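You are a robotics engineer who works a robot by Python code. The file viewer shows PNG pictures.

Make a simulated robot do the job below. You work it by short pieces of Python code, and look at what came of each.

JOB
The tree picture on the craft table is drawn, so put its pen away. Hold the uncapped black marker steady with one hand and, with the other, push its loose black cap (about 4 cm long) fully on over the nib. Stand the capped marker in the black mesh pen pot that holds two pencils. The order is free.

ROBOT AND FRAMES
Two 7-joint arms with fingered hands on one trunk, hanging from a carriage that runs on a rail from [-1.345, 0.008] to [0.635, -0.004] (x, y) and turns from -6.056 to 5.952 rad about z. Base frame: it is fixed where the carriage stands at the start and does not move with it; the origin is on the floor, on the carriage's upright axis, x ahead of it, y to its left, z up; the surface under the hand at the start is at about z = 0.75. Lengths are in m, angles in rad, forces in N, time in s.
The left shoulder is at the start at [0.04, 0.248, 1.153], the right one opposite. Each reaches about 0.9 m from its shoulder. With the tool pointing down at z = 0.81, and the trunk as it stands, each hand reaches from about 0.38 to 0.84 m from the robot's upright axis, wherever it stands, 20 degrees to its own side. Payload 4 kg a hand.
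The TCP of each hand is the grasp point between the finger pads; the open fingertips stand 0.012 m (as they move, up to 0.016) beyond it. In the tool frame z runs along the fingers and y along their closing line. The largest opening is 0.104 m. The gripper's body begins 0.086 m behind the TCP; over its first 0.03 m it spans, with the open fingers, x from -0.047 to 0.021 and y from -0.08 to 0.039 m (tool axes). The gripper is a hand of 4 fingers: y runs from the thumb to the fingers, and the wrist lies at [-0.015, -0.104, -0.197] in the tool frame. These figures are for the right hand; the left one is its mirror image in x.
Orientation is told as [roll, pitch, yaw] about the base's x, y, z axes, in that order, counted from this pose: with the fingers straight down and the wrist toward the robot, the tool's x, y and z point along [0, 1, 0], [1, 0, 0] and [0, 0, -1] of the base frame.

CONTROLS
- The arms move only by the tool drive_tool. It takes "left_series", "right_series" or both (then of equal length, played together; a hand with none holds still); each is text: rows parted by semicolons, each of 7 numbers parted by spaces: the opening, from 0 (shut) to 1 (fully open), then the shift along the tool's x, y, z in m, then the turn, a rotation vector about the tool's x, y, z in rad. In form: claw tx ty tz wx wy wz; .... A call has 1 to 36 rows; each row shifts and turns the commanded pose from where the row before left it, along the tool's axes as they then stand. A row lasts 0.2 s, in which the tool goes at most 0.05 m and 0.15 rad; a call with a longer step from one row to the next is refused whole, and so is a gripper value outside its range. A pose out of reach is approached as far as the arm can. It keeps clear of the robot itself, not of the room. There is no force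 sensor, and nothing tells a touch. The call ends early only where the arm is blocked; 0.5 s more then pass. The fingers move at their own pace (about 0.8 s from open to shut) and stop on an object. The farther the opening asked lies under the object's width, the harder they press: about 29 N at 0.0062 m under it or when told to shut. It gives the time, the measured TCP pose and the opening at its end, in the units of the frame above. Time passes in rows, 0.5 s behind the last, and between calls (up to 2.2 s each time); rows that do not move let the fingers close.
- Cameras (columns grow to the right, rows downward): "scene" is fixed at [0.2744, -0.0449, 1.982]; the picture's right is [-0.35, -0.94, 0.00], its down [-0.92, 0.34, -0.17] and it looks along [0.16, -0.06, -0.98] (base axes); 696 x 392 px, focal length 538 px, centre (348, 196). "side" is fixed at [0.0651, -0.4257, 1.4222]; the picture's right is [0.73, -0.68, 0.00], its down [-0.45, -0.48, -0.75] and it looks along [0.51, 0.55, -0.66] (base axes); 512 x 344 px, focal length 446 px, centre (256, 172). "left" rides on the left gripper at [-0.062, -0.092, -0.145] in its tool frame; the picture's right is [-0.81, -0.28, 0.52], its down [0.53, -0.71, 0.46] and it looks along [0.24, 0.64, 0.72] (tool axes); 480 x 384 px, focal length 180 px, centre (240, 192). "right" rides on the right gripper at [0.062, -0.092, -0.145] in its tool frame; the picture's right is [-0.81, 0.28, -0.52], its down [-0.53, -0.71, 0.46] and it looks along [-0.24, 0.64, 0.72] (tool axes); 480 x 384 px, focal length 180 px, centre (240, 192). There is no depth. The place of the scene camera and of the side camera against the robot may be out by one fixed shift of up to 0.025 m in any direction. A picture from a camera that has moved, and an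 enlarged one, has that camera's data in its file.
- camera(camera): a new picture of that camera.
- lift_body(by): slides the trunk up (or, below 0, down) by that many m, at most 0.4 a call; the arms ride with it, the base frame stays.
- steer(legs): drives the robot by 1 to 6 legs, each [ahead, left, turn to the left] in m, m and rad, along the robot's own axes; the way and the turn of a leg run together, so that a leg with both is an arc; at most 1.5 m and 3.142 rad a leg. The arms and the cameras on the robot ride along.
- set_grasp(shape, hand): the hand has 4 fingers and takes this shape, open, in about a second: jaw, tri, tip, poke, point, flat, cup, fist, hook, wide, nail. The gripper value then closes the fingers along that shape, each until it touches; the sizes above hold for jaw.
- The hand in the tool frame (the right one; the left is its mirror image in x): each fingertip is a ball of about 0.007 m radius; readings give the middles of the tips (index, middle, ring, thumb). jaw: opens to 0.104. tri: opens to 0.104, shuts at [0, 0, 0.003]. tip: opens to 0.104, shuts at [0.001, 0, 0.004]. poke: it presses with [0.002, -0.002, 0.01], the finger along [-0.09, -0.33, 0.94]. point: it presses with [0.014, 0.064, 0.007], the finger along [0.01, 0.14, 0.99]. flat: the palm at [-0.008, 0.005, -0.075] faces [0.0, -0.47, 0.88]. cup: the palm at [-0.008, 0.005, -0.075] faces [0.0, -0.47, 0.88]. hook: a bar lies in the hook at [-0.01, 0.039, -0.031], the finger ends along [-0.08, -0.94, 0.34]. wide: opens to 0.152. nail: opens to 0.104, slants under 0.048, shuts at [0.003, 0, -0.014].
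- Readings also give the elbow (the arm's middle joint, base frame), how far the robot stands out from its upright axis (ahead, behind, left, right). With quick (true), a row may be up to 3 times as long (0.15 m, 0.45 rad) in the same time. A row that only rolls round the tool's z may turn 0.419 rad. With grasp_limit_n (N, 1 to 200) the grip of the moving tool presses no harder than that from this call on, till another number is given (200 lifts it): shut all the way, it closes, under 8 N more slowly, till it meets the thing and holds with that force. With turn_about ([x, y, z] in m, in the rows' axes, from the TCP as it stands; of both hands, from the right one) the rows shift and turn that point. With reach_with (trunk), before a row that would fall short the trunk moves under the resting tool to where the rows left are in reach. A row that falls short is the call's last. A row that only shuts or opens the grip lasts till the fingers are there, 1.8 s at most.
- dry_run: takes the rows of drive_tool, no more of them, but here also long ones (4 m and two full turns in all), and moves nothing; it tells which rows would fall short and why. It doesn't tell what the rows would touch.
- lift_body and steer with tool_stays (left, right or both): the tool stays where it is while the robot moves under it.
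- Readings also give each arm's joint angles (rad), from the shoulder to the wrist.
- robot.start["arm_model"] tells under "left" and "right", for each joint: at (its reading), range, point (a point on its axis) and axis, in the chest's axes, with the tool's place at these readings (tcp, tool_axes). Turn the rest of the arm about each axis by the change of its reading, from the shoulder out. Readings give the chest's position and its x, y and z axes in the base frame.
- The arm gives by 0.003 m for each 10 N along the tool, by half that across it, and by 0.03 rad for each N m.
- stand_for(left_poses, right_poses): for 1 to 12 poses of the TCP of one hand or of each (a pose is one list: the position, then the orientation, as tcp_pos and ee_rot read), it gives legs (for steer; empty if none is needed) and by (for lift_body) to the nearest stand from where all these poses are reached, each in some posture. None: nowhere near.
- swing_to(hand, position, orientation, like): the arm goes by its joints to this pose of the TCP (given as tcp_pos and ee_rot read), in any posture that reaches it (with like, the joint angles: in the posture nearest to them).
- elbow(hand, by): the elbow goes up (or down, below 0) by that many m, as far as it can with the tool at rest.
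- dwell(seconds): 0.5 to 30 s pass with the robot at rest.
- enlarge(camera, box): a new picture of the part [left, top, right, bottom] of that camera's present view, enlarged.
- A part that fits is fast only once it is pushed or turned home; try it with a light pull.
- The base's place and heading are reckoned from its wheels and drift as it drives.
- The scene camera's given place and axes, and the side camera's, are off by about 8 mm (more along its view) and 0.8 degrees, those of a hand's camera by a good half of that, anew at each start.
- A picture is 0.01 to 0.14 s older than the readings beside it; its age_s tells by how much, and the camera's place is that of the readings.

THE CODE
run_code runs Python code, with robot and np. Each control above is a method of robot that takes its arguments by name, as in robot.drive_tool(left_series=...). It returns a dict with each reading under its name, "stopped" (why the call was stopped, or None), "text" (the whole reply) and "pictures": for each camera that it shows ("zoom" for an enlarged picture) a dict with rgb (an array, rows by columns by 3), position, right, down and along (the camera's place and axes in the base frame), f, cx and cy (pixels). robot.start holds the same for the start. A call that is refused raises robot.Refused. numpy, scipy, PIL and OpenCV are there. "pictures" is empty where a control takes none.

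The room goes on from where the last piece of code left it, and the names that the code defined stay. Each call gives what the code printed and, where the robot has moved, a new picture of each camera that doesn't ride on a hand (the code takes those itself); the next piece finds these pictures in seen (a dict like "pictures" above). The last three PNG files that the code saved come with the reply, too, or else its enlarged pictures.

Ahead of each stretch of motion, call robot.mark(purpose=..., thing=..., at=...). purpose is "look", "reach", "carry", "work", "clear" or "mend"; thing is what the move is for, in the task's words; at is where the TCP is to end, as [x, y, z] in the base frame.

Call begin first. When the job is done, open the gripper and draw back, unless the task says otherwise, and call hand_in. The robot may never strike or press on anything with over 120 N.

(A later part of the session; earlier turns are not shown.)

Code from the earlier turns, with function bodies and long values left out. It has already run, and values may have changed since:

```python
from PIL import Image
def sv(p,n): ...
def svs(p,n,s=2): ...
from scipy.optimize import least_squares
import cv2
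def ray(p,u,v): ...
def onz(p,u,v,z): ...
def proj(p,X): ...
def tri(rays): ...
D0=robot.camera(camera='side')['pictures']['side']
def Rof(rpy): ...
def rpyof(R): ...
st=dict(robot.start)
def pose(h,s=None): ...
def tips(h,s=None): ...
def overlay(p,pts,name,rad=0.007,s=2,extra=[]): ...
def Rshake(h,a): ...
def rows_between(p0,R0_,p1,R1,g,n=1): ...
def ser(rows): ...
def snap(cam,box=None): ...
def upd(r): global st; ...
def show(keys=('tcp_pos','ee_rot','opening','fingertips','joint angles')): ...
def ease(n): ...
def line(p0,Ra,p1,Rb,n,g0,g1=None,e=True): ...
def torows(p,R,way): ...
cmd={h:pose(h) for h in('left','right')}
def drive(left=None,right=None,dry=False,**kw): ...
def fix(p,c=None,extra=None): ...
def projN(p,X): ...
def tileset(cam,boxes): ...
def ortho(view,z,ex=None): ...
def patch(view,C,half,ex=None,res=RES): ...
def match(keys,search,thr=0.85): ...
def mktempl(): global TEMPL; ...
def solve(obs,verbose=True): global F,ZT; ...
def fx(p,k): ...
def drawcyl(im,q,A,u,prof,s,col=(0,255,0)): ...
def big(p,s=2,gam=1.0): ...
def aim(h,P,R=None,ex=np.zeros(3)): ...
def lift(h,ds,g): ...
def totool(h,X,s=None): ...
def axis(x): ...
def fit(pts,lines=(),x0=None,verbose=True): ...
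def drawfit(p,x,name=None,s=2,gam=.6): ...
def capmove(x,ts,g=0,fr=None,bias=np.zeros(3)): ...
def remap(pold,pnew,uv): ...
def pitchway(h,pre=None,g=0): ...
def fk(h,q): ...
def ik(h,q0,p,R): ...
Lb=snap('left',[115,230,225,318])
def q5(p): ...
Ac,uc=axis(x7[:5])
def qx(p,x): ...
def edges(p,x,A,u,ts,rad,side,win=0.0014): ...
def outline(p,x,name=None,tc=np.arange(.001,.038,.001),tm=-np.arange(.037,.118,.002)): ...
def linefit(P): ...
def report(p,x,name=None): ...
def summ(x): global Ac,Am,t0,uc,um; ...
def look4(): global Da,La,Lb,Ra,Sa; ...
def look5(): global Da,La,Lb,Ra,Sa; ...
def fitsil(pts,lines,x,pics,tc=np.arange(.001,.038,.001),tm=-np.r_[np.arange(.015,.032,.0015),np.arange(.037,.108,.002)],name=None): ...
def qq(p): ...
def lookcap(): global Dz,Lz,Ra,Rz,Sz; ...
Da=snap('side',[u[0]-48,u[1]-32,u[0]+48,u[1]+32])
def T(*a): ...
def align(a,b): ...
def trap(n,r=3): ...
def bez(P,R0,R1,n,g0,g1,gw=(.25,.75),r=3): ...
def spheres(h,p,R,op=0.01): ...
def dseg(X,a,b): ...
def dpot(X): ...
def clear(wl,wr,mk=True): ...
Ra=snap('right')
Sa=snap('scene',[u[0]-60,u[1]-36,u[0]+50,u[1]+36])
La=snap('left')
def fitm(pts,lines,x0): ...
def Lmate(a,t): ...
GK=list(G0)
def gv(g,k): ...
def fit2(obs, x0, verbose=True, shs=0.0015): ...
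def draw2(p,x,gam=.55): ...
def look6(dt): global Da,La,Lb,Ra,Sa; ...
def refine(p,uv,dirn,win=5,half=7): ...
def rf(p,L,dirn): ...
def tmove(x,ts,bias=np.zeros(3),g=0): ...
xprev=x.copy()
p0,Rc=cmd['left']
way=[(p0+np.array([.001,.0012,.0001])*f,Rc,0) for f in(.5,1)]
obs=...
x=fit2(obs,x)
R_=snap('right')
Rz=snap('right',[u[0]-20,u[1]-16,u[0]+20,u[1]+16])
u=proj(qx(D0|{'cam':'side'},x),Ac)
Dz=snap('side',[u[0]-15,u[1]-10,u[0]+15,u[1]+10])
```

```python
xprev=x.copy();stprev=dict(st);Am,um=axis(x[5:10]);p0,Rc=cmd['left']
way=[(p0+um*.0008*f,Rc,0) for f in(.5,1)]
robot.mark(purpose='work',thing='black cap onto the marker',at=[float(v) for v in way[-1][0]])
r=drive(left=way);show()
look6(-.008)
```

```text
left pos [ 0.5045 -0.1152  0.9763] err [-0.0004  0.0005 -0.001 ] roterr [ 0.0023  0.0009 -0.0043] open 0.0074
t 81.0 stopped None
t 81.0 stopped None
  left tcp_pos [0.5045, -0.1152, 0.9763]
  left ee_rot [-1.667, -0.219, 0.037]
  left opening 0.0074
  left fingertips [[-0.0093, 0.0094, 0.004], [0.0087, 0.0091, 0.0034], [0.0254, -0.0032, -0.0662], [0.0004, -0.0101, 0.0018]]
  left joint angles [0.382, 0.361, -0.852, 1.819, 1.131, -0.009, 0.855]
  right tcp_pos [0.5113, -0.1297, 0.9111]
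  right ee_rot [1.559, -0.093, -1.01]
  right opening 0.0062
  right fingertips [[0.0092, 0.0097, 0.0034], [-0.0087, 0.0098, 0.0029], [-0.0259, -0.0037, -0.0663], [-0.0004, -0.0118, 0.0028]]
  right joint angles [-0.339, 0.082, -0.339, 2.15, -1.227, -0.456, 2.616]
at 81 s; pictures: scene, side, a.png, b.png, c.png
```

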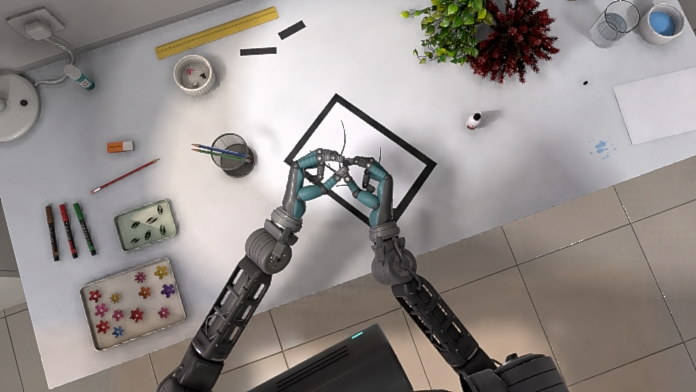

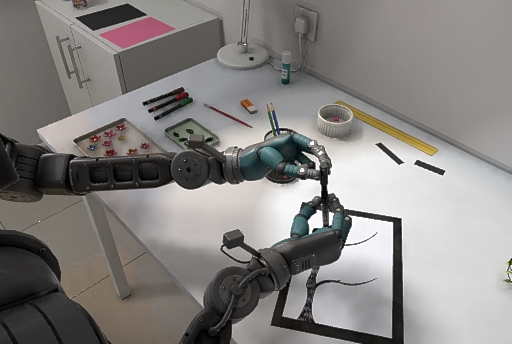

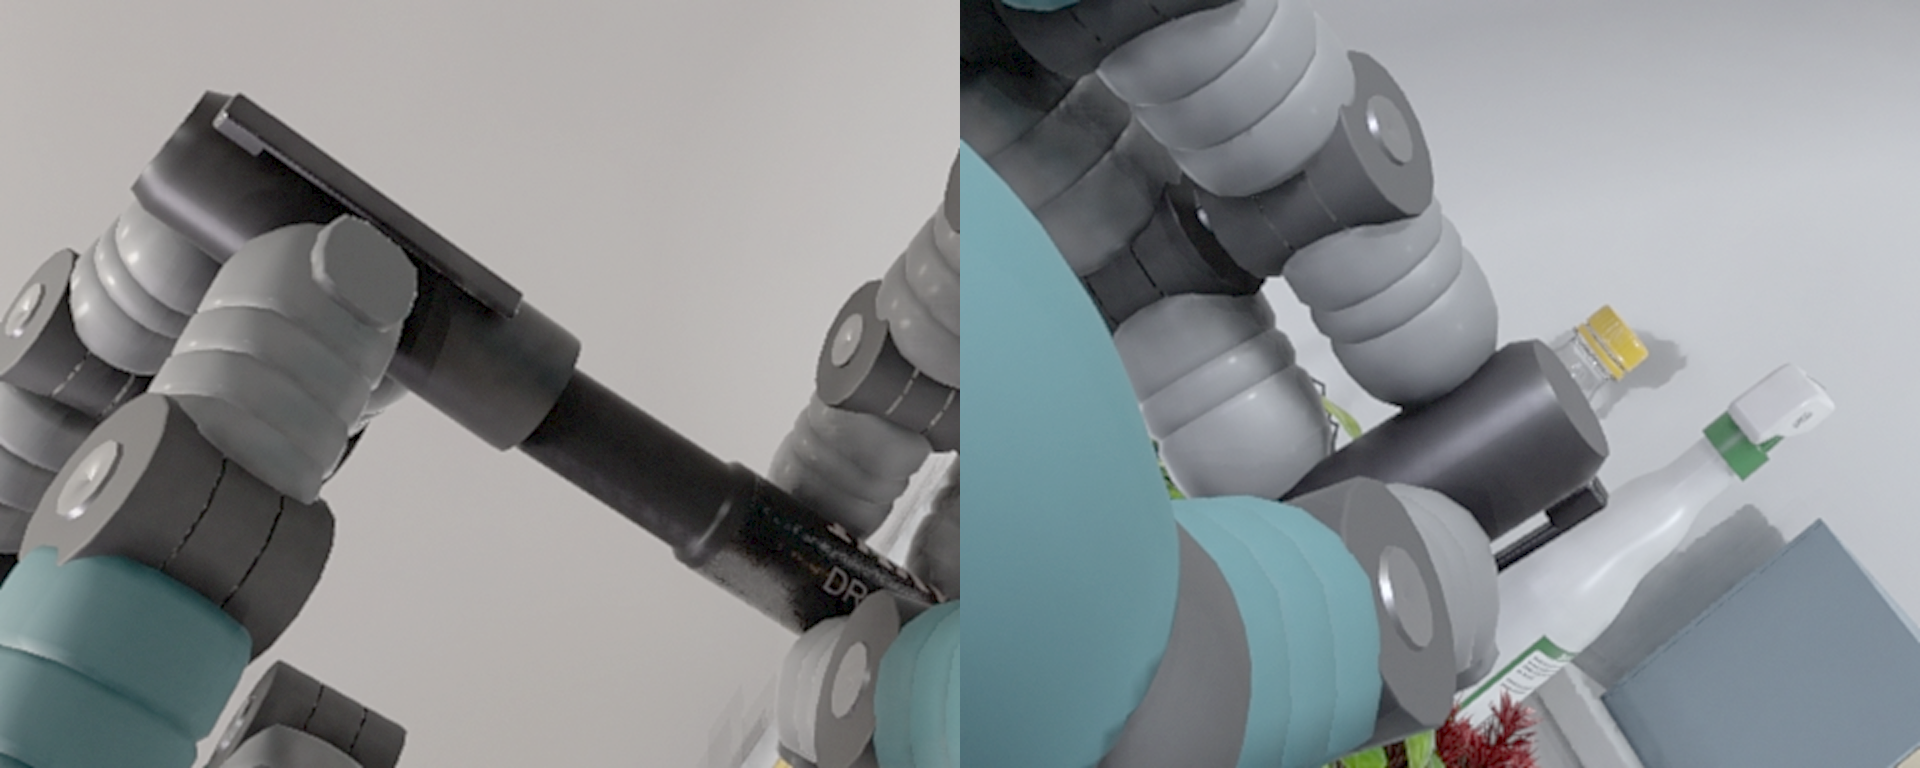

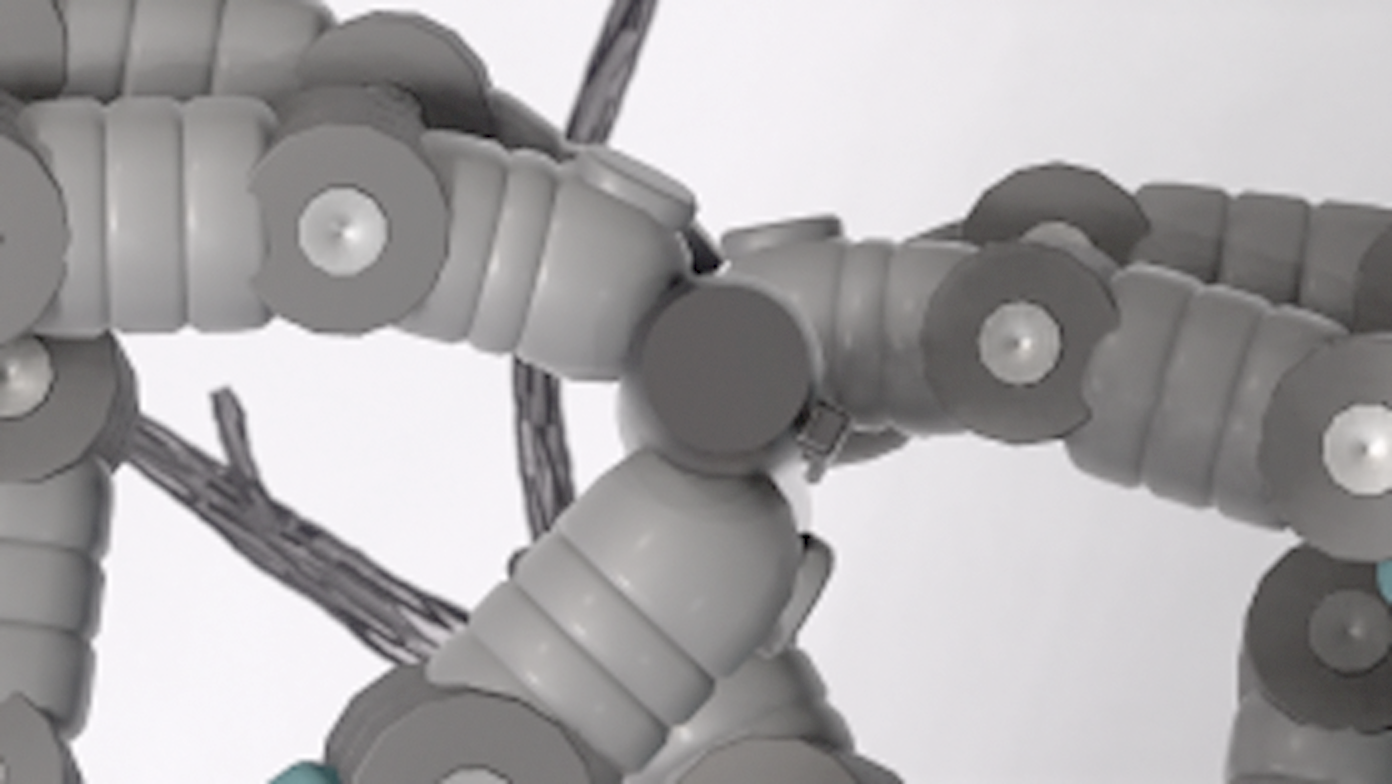

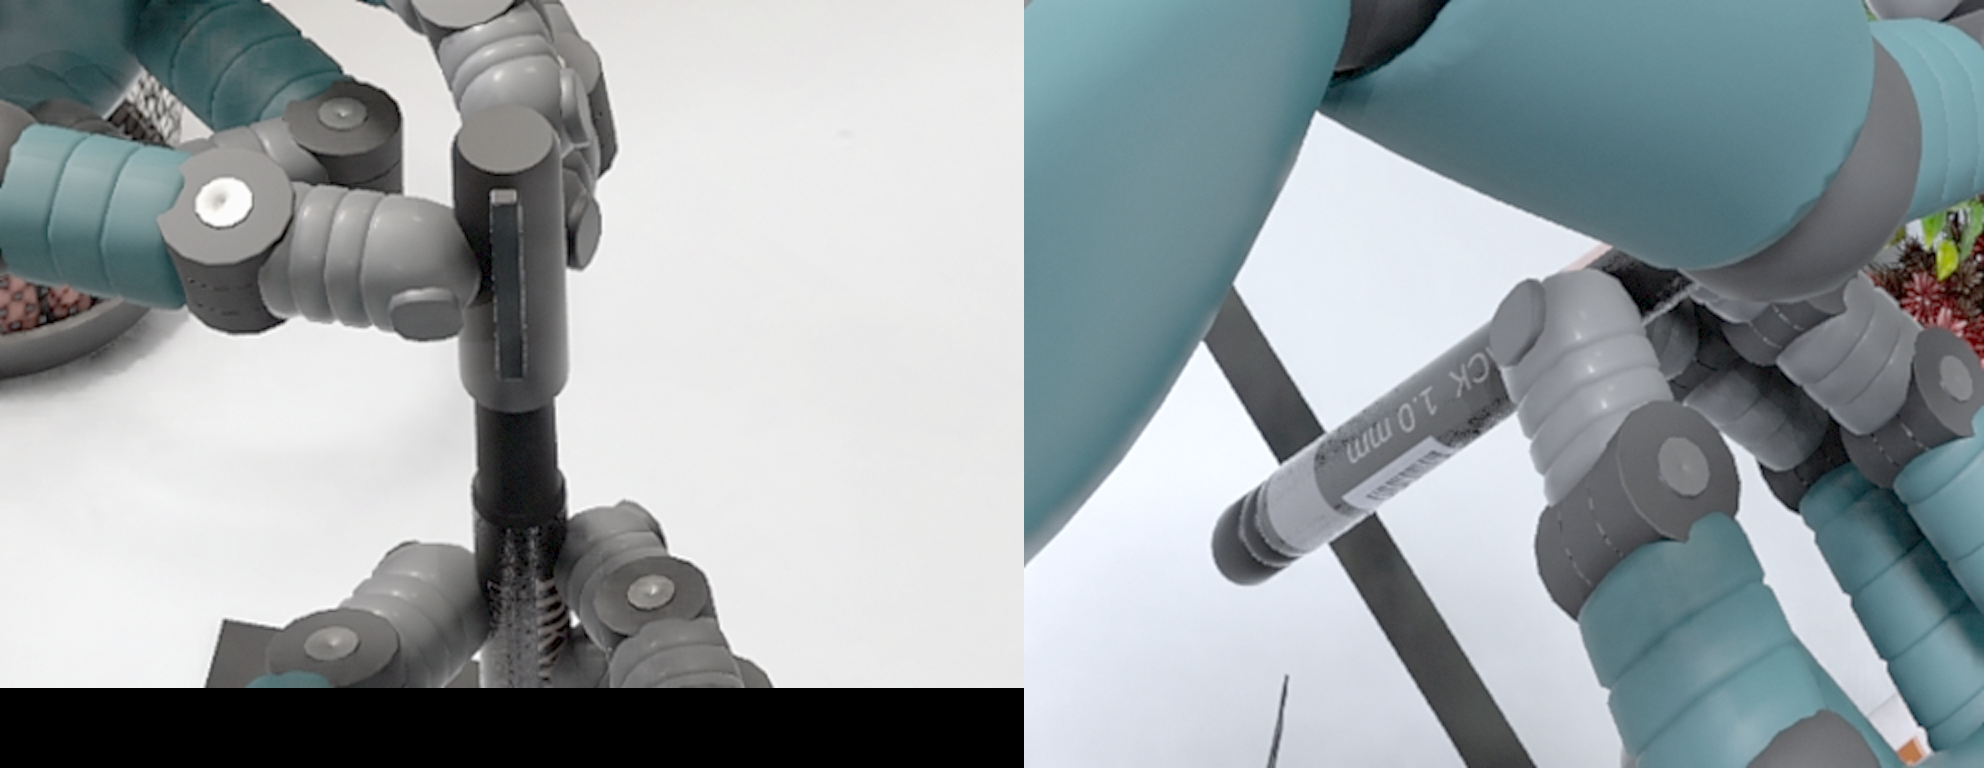

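```python
def silpts(p,x,o,rk,ts,side,win):
    g=dict(zip(GK,x[22:]));q=qx(p,x);A,u=axis(x[:5] if o=='c' else x[5:10]);out=[]
    for t in ts:
        C=A+u*t;n=np.cross(u,C-q['position']);n/=np.linalg.norm(n);a=proj(q,C+n*side*g[rk])*2;b=proj(q,C+u*.001+n*side*g[rk])*2
        out.append(refine(p,a,b-a,win=win,half=5))
    return out
def axedge(p,x,o,t,rr,side,win,half=2):
    q=qx(p,x);A,u=axis(x[:5] if o=='c' else x[5:10]);C=A+u*t;n=np.cross(u,C-q['position']);n/=np.linalg.norm(n)
    a=proj(q,C+n*side*rr)*2;b=proj(q,C+n*side*(rr+.0005))*2;e=np.array(refine(p,a,b-a,win=win,half=half))
    return tuple(proj(q,C)*2+(e-a))
def track(x,win=10,depth=None,save=True):
    global Ra,Da,Lb
    Am,um=axis(x[5:10]);m=Am-um*.011
    u=proj(fix(snap('right')),m);Ra=snap('right',[u[0]-50,u[1]-40,u[0]+50,u[1]+40]);u=proj(fix(D0),m);Da=snap('side',[u[0]-39,u[1]-26,u[0]+39,u[1]+26])
    xs=x.copy()
    for w in(win,4):
        Ac,uc=axis(x[:5]);Am,um=axis(x[5:10]);t0=(Ac-Am)@um;tn=[t for t in np.arange(-.016,-.0315,-.003) if t<min(t0,-.012)-.003]
        tnd=[t for t in tn if t<t0-.006 and t>-.029]
        obs=[('s',Ra,'c','rc',silpts(Ra,x,'c','rc',[.002,.004],1,w)+silpts(Ra,x,'c','rc',[.002,.005,.008,.011],-1,w),.0001),
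             ('s',Ra,'m','rn',silpts(Ra,x,'m','rn',tn,1,w)+silpts(Ra,x,'m','rn',tn,-1,w),.0001),
             ('s',Ra,'m','rb',silpts(Ra,x,'m','rb',[-.036,-.040,-.044],-1,w)+silpts(Ra,x,'m','rb',[-.0355],1,w),.00012),
             ('s',Da,'c','rc',silpts(Da,x,'c','rc',[.002,.004,.034],-1,w)+silpts(Da,x,'c','rc',[.002,.006,.010,.014],1,w),.00012),
             ('s',Da,'m','rn',silpts(Da,x,'m','rn',tnd,1,w)+silpts(Da,x,'m','rn',tnd,-1,w),.00012),
             ('s',Da,'m','rb',silpts(Da,x,'m','rb',[-.037,-.041,-.044],-1,w)+silpts(Da,x,'m','rb',[-.036],1,w),.00015),
             ('p',Ra,'c','L',axedge(Ra,x,'c',.0409,.001,1,w*2.5,half=8),.0002),('p',Ra,'m','tc',axedge(Ra,x,'m',-.0335,.0054,-1,w),.0003)]
        ob=obs[-1];q=qx(Ra,x);sh=(proj(q,Am+um*x[22+GK.index('tc')])-proj(q,Am-um*.0335))*2;obs[-1]=(*ob[:4],tuple(np.array(ob[4])+sh),ob[5])
        def res(y):
            z=xs.copy();z[:10]=y;g=dict(zip(GK,z[22:]));r=[]
            for ob in obs:
                k,p,o=ob[:3];A,u=axis(z[:5] if o=='c' else z[5:10]);q=Q[id(p)]
                if k=='s':
                    for uv in ob[4]:
                        O_,d=ray(q,uv[0]/2,uv[1]/2);n=np.cross(d,u);r.append((abs((O_-A)@n/np.linalg.norm(n))-g[ob[3]])/ob[-1])
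                else:
                    X=A+u*g[ob[3]];a=proj(q,X)*2;b=proj(q,X+u*.001)*2-a;r.append((np.array(ob[4])-a)@b/(b@b)*.001/ob[-1])
            return np.r_[r,(y[3:5]-xs[3:5])/.02,(y[8:10]-xs[8:10])/.02]
        Q={id(p):qx(p,xs) for p in(Ra,Da)}
        s=least_squares(res,x[:10],x_scale=1e-3,loss='soft_l1');x=xs.copy();x[:10]=s.x
    Ac,uc=axis(x[:5]);Am,um=axis(x[5:10]);t0=(Ac-Am)@um;off=Ac-Am-um*t0
    print('depth %.2f'%(t0*1e3),'off',(off*1e3).round(2),'nib',Am.round(4),'mouth',Ac.round(4),'uc',uc.round(3),'um',um.round(3),'rms %.2f max %.1f'%(np.sqrt(np.mean(s.fun**2)),np.abs(s.fun).max()))
    if save:
        ims=[]
        for p in(Ra,Da):
            im=draw2(p,x)
            for ob in obs:
                if ob[1] is p:
                    for uv in (ob[4] if ob[0]=='s' else [ob[4]]): cv2.circle(im,(int(uv[0]),int(uv[1])),2,(255,255,0),-1)
            ims.append(np.pad(im,((0,768-im.shape[0]),(0,0),(0,0))))
        Image.fromarray(np.hstack(ims)).save('a.png')
    return x,t0,off
xa,t0,off=track(x);xa,t0,off=track(xa)
```

```text
depth -13.15 off [-0.6  -0.63 -0.03] nib [ 0.5062 -0.1226  0.9661] mouth [ 0.5072 -0.1241  0.953 ] uc [-0.199 -0.006  0.98 ] um [-0.124  0.065  0.99 ] rms 1.06 max 3.4
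depth -13.07 off [-0.55 -0.58 -0.03] nib [ 0.5062 -0.1226  0.9661] mouth [ 0.5072 -0.124   0.9531] uc [-0.212 -0.018  0.977] um [-0.123  0.065  0.99 ] rms 0.91 max 3.4
at 81 s; pictures: a.png
```

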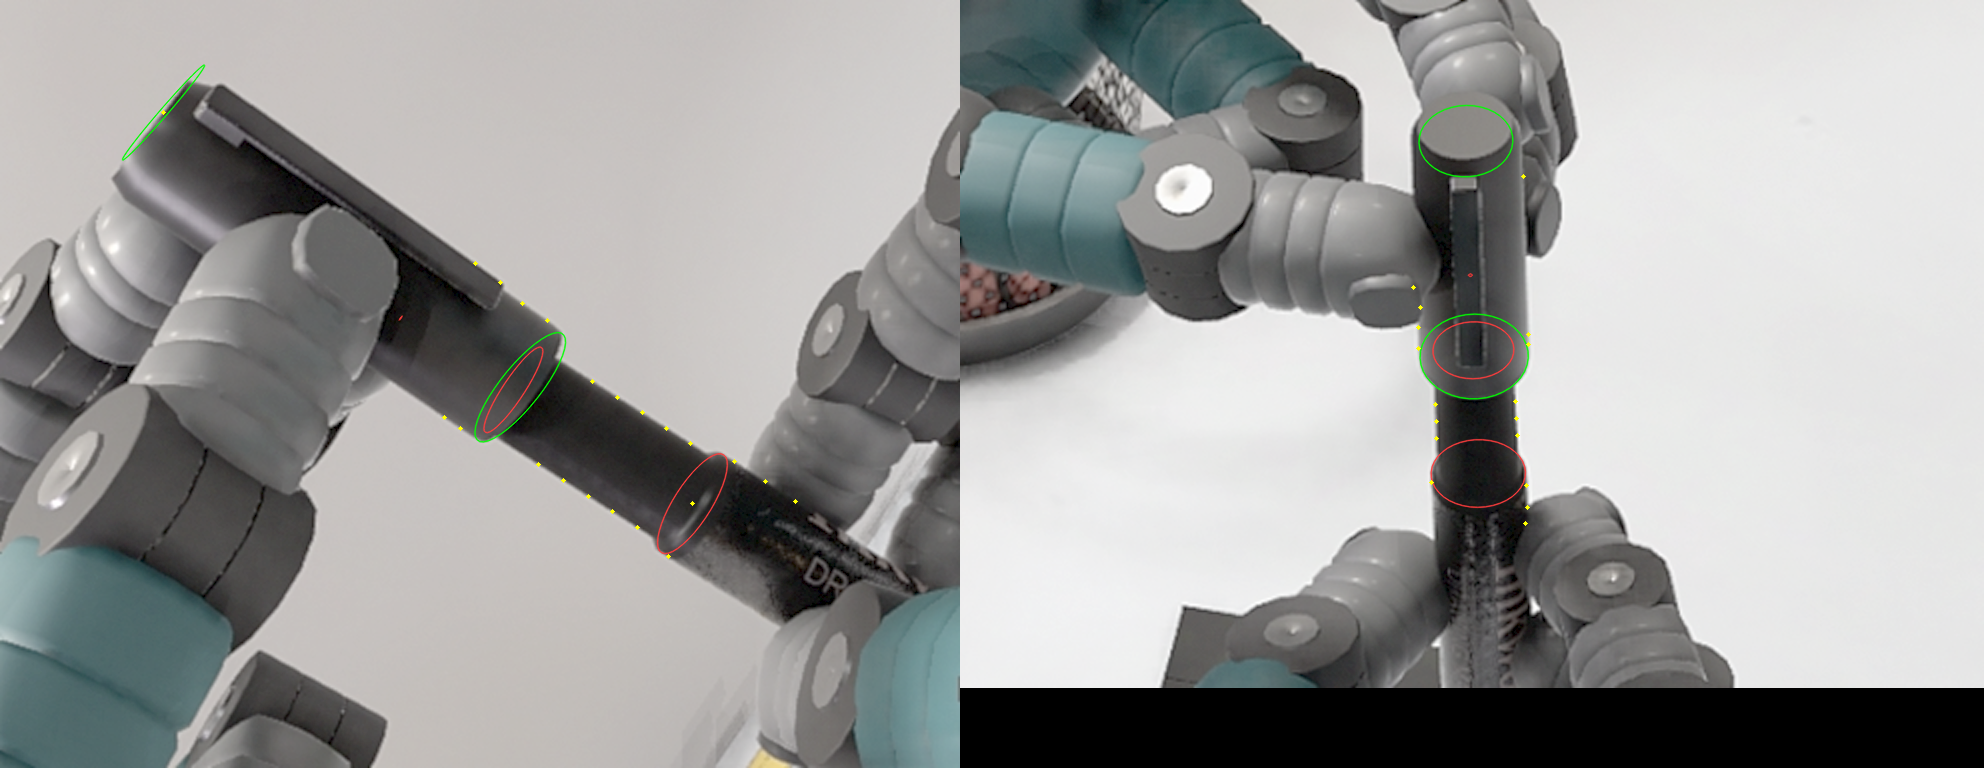

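```python
_sil,_ax=silpts,axedge
def silpts(p,x,o,rk,ts,side,win): return _sil(p,x,o,rk,ts,-side,win)
def axedge(p,x,o,t,rr,side,win,half=2): return _ax(p,x,o,t,rr,-side,win,half)
xa,t0,off=track(x);xa,t0,off=track(xa)
```

```text
depth -13.21 off [-0.65 -0.66 -0.04] nib [ 0.506  -0.1226  0.9661] mouth [ 0.5071 -0.1241  0.953 ] uc [-0.153  0.029  0.988] um [-0.129  0.064  0.99 ] rms 0.36 max 0.8
depth -13.14 off [-0.67 -0.68 -0.04] nib [ 0.5061 -0.1226  0.966 ] mouth [ 0.5071 -0.1241  0.953 ] uc [-0.152  0.029  0.988] um [-0.128  0.065  0.99 ] rms 0.36 max 0.8
at 81 s; pictures: a.png
```

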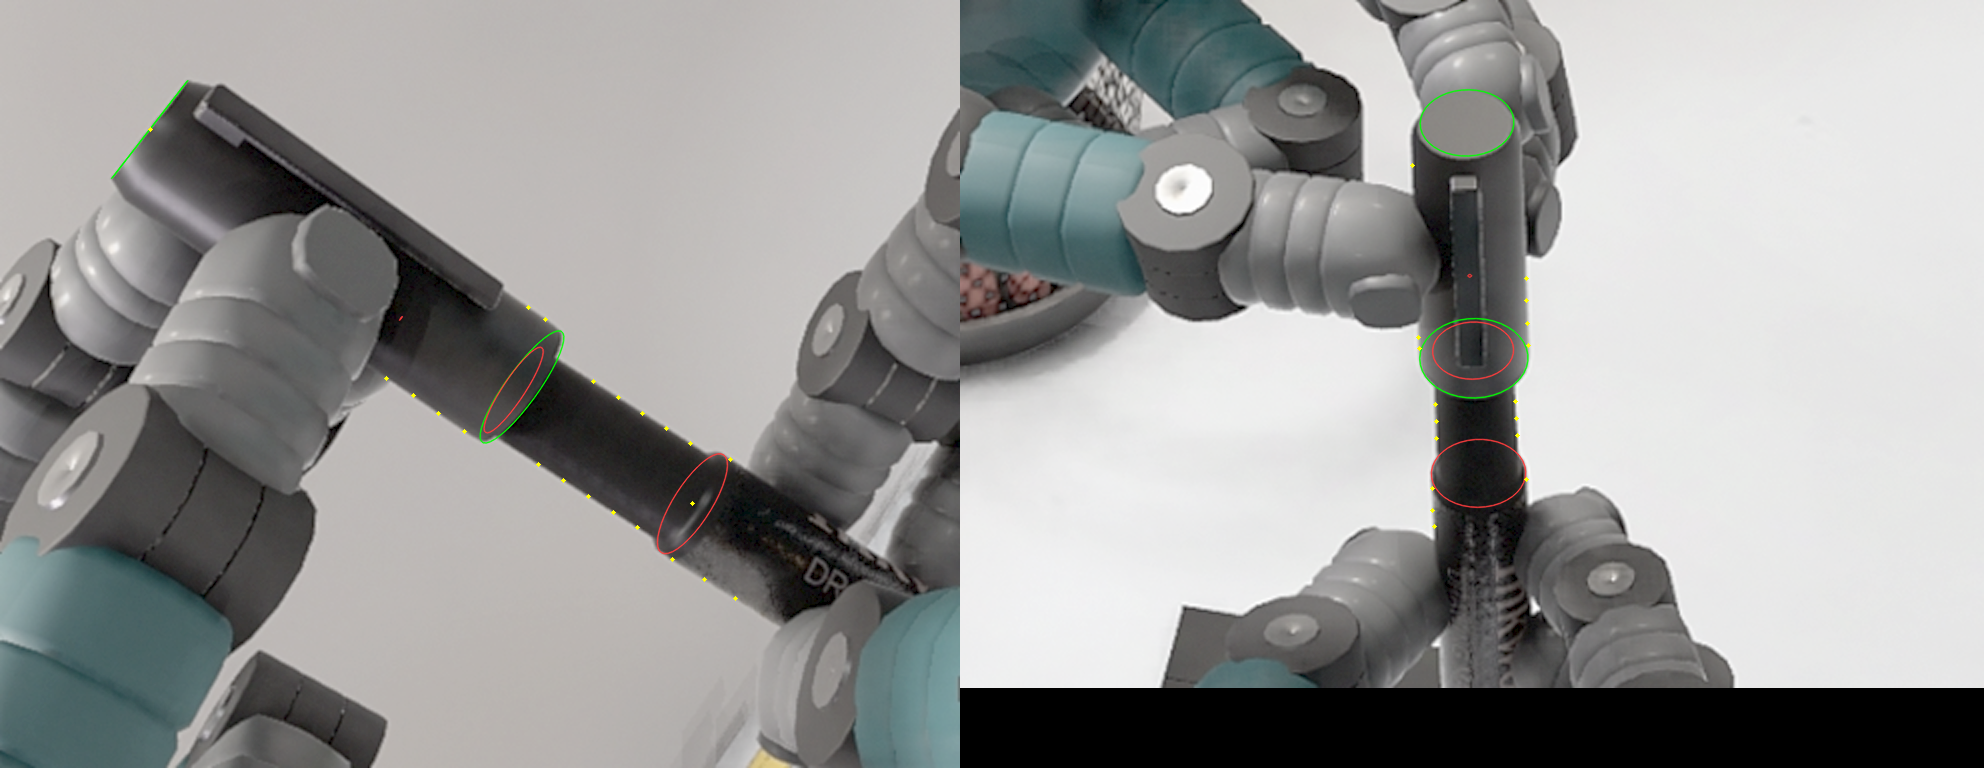

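```python
x=xa;off0=off.copy()
robot.mark(purpose='work',thing='black cap onto the marker',at=[float(v) for v in cmd['left'][0]+um*.002])
for i in range(3):
    p0,Rc=cmd['left'];r=drive(left=[(p0+um*.0009,Rc,0)])
    x,t0,off=track(x,win=14)
    if np.linalg.norm(off-off0)>.0003 or t0>-.0121: break
show()
```

```text
left pos [ 0.5044 -0.1151  0.9767] err [-0.0004  0.0006 -0.0015] roterr [ 0.0023  0.0029 -0.0043] open 0.0074
t 81.5 stopped None
depth -13.26 off [-0.62 -0.62 -0.04] nib [ 0.5058 -0.1226  0.9665] mouth [ 0.507  -0.1241  0.9534] uc [-0.15   0.031  0.988] um [-0.135  0.063  0.989] rms 0.36 max 0.8
left pos [ 0.5038 -0.1153  0.976 ] err [-0.0009  0.0003 -0.0031] roterr [ 0.0042  0.003  -0.0039] open 0.0074
t 81.9 stopped None
depth -13.11 off [-0.54 -0.57 -0.04] nib [ 0.5053 -0.1227  0.9668] mouth [ 0.5066 -0.1241  0.9538] uc [-0.145  0.028  0.989] um [-0.144  0.06   0.988] rms 0.38 max 1.0
left pos [ 0.5039 -0.1152  0.9763] err [-0.0006  0.0004 -0.0037] roterr [ 0.0042  0.003  -0.0039] open 0.0074
t 82.2 stopped None
depth -13.29 off [ 0.05 -0.27  0.02] nib [ 0.5046 -0.1229  0.9671] mouth [ 0.5067 -0.1239  0.954 ] uc [-0.141  0.024  0.99 ] um [-0.155  0.056  0.986] rms 0.44 max 1.2
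t 82.2 stopped None
  left tcp_pos [0.5039, -0.1152, 0.9763]
  left ee_rot [-1.665, -0.217, 0.037]
  left opening 0.0074
  left fingertips [[-0.0093, 0.0094, 0.004], [0.0084, 0.0087, 0.0027], [0.0254, -0.0032, -0.0662], [0.0004, -0.0101, 0.0018]]
  left joint angles [0.372, 0.354, -0.838, 1.824, 1.126, -0.024, 0.852]
  right tcp_pos [0.5093, -0.1295, 0.9123]
  right ee_rot [1.558, -0.096, -1.012]
  right opening 0.0056
  right fingertips [[0.0092, 0.0097, 0.0034], [-0.0092, 0.0102, 0.0031], [-0.0259, -0.0037, -0.0663], [0.0, -0.0123, 0.0028]]
  right joint angles [-0.339, 0.082, -0.34, 2.15, -1.225, -0.456, 2.616]
at 82 s; pictures: scene, side, a.png
```

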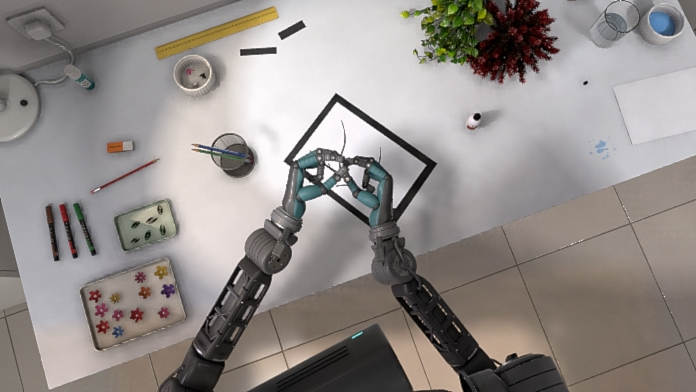

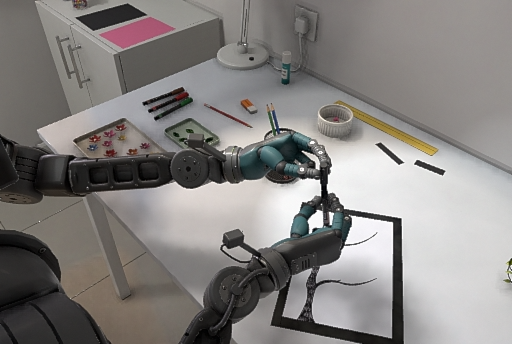

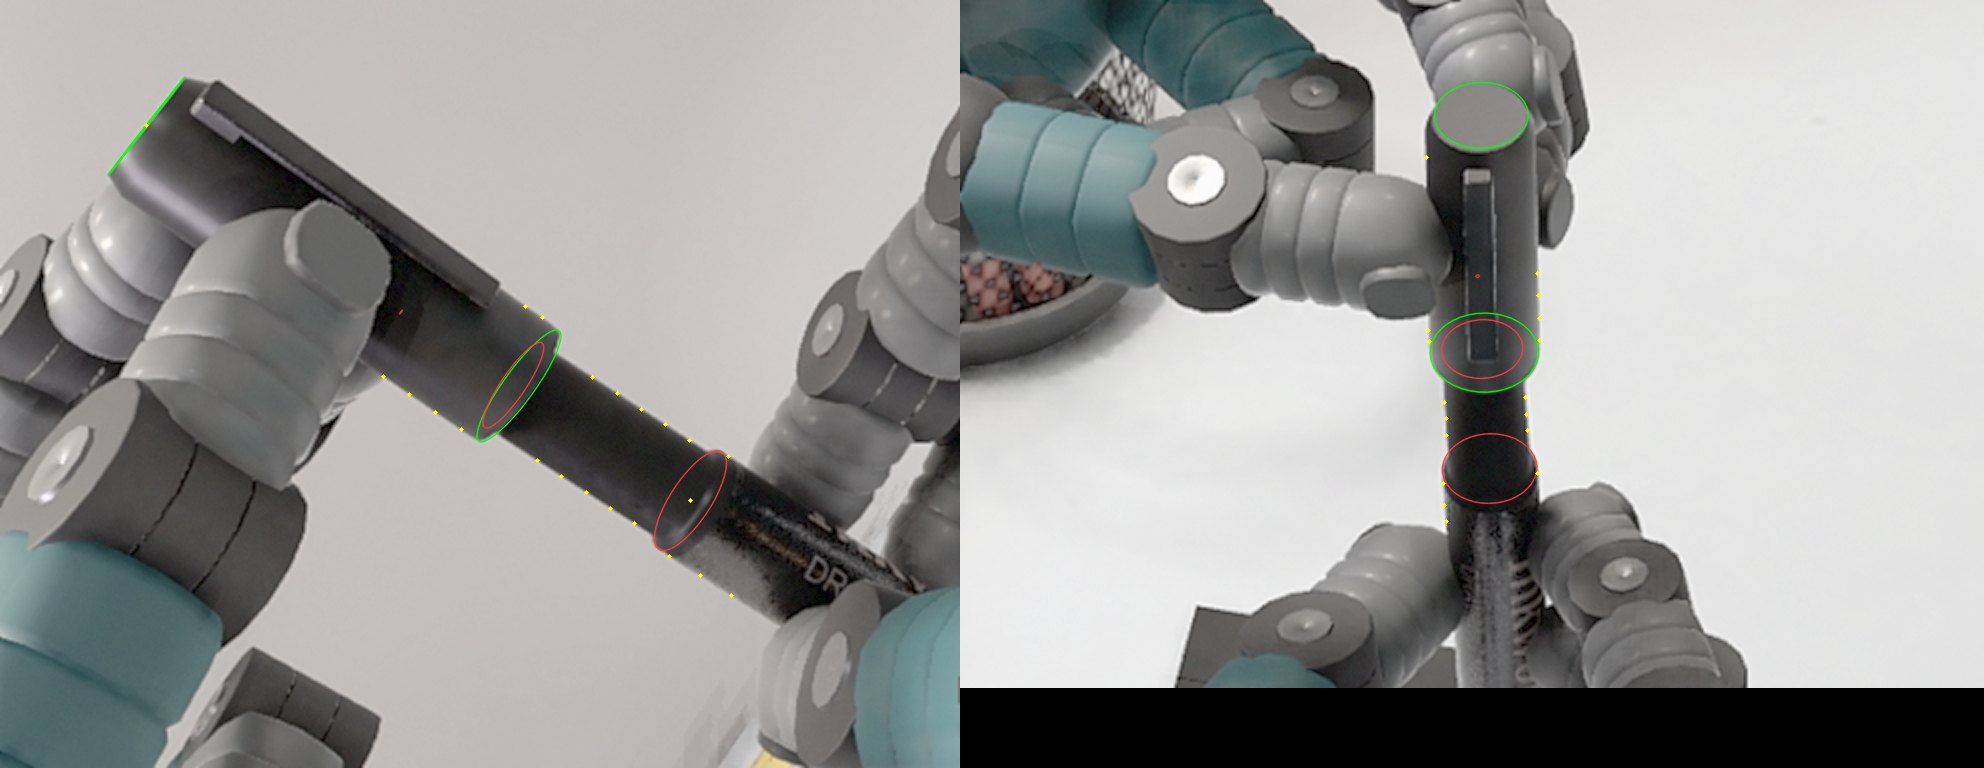

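```python
Am,um=axis(x[5:10]);p0,Rc=cmd['left']
way=[(p0-um*d+np.array([0,.0002,0]),Rc,0) for d in(.0025,.005)]
robot.mark(purpose='work',thing='black cap onto the marker',at=[float(v) for v in way[-1][0]])
r=drive(left=way)
xg=x.copy();xg[:3]-=um*.0015
x,t0,off=track(xg,win=14);show()
```

```text
left pos [ 0.5054 -0.1159  0.9737] err [ 0.0001 -0.0003 -0.0014] roterr [ 0.0042  0.003  -0.0039] open 0.0074
t 83.0 stopped None
depth -17.37 off [ 0.31 -0.14  0.06] nib [ 0.5038 -0.1237  0.9668] mouth [ 0.5071 -0.1246  0.9498] uc [-0.134  0.007  0.991] um [-0.167  0.043  0.985] rms 0.48 max 1.1
t 83.0 stopped None
  left tcp_pos [0.5054, -0.1159, 0.9737]
  left ee_rot [-1.665, -0.217, 0.037]
  left opening 0.0074
  left fingertips [[-0.0093, 0.0094, 0.004], [0.0084, 0.0087, 0.0027], [0.0254, -0.0032, -0.0662], [0.0004, -0.0101, 0.0018]]
  left joint angles [0.389, 0.365, -0.862, 1.812, 1.133, 0.002, 0.857]
  right tcp_pos [0.5093, -0.1296, 0.9121]
  right ee_rot [1.562, -0.093, -1.01]
  right opening 0.0056
  right fingertips [[0.0092, 0.0097, 0.0034], [-0.0092, 0.0102, 0.0031], [-0.0259, -0.0037, -0.0663], [0.0, -0.0123, 0.0028]]
  right joint angles [-0.339, 0.082, -0.339, 2.15, -1.227, -0.456, 2.616]
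at 83 s; pictures: scene, side, a.png
```

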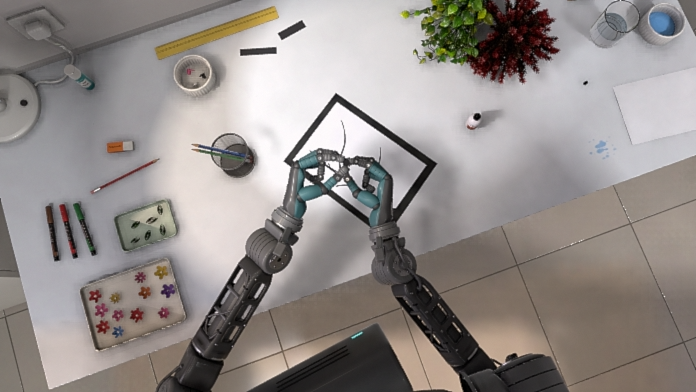

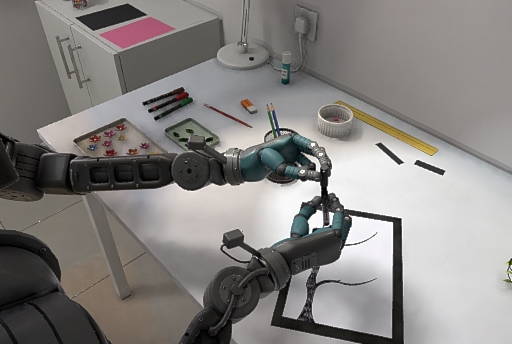

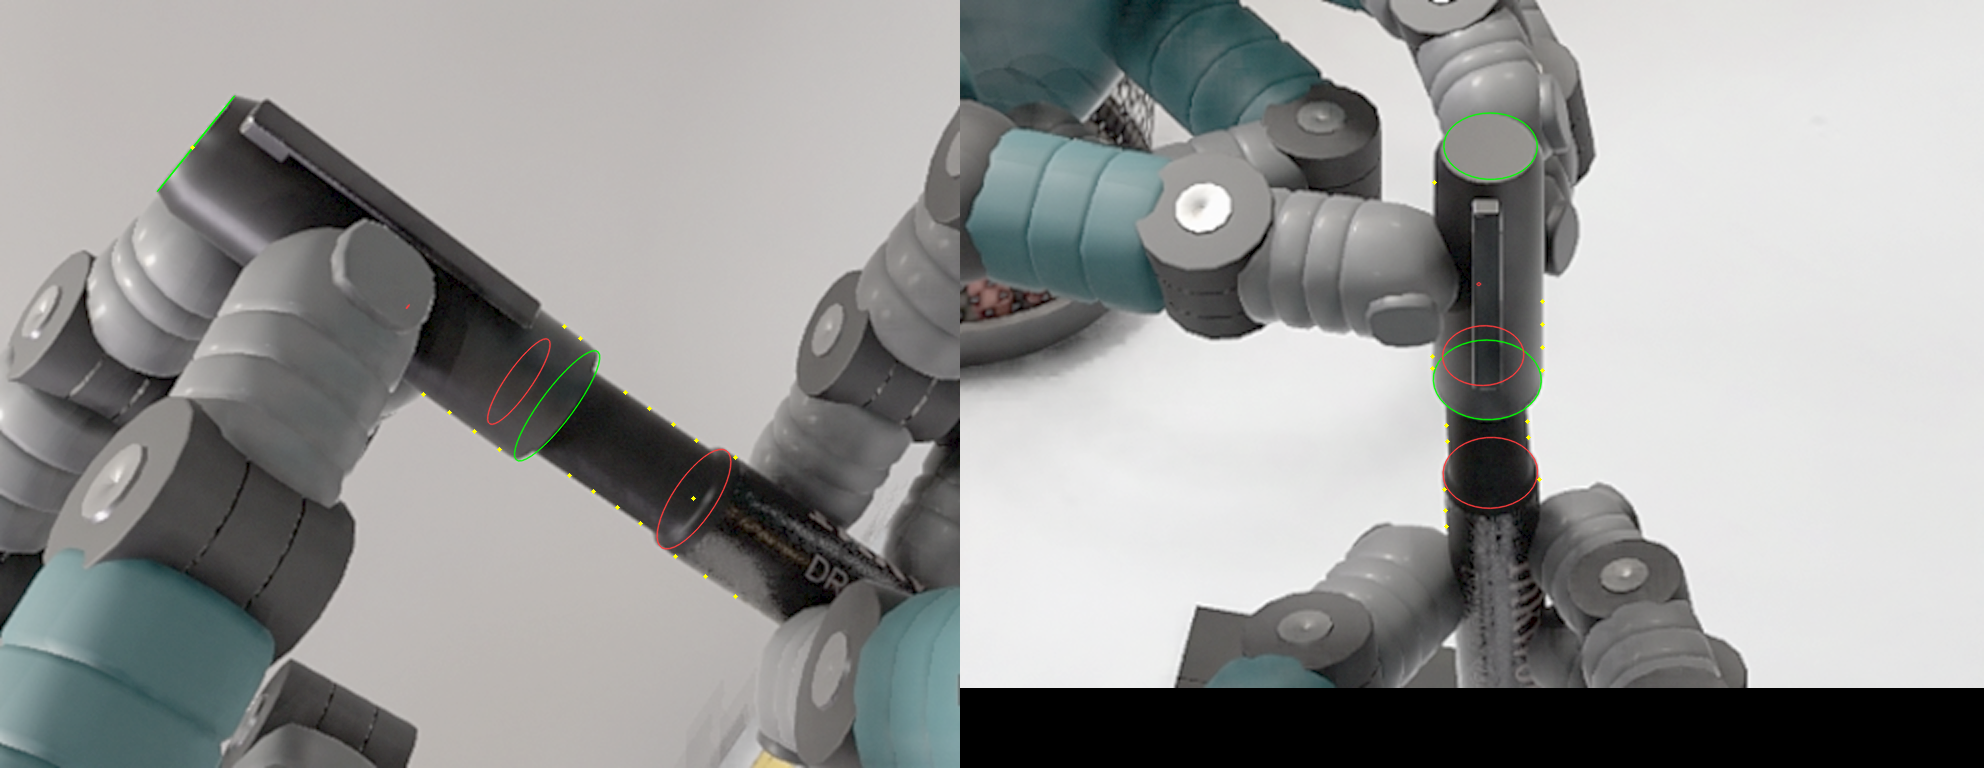

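```python
way=capmove(x,[-.022,-.027,-.032,-.0355],fr=[.3,.6,.6,.6])
robot.mark(purpose='work',thing='black cap onto the marker',at=[float(v) for v in way[-1][0]])
r=drive(left=way);show()
Am,um=axis(x[5:10]);look6(-.025)
```

```text
left pos [ 0.5068 -0.1156  0.9564] err [-0.0009  0.0002 -0.0006] roterr [ 0.0033 -0.0011 -0.0015] open 0.0074
t 84.1 stopped None
t 84.1 stopped None
  left tcp_pos [0.5068, -0.1156, 0.9564]
  left ee_rot [-1.689, -0.24, 0.042]
  left opening 0.0074
  left fingertips [[-0.0093, 0.0094, 0.004], [0.0071, 0.008, 0.0032], [0.0254, -0.0032, -0.0662], [-0.001, -0.0108, 0.0025]]
  left joint angles [0.503, 0.435, -1.028, 1.747, 1.131, 0.183, 0.949]
  right tcp_pos [0.5092, -0.1298, 0.9116]
  right ee_rot [1.559, -0.093, -1.011]
  right opening 0.0061
  right fingertips [[0.0103, 0.0091, 0.0034], [-0.0088, 0.01, 0.0041], [-0.0259, -0.0037, -0.0663], [0.0005, -0.0119, 0.0033]]
  right joint angles [-0.339, 0.08, -0.339, 2.15, -1.227, -0.456, 2.616]
at 84 s; pictures: scene, side, a.png, b.png, c.png
```

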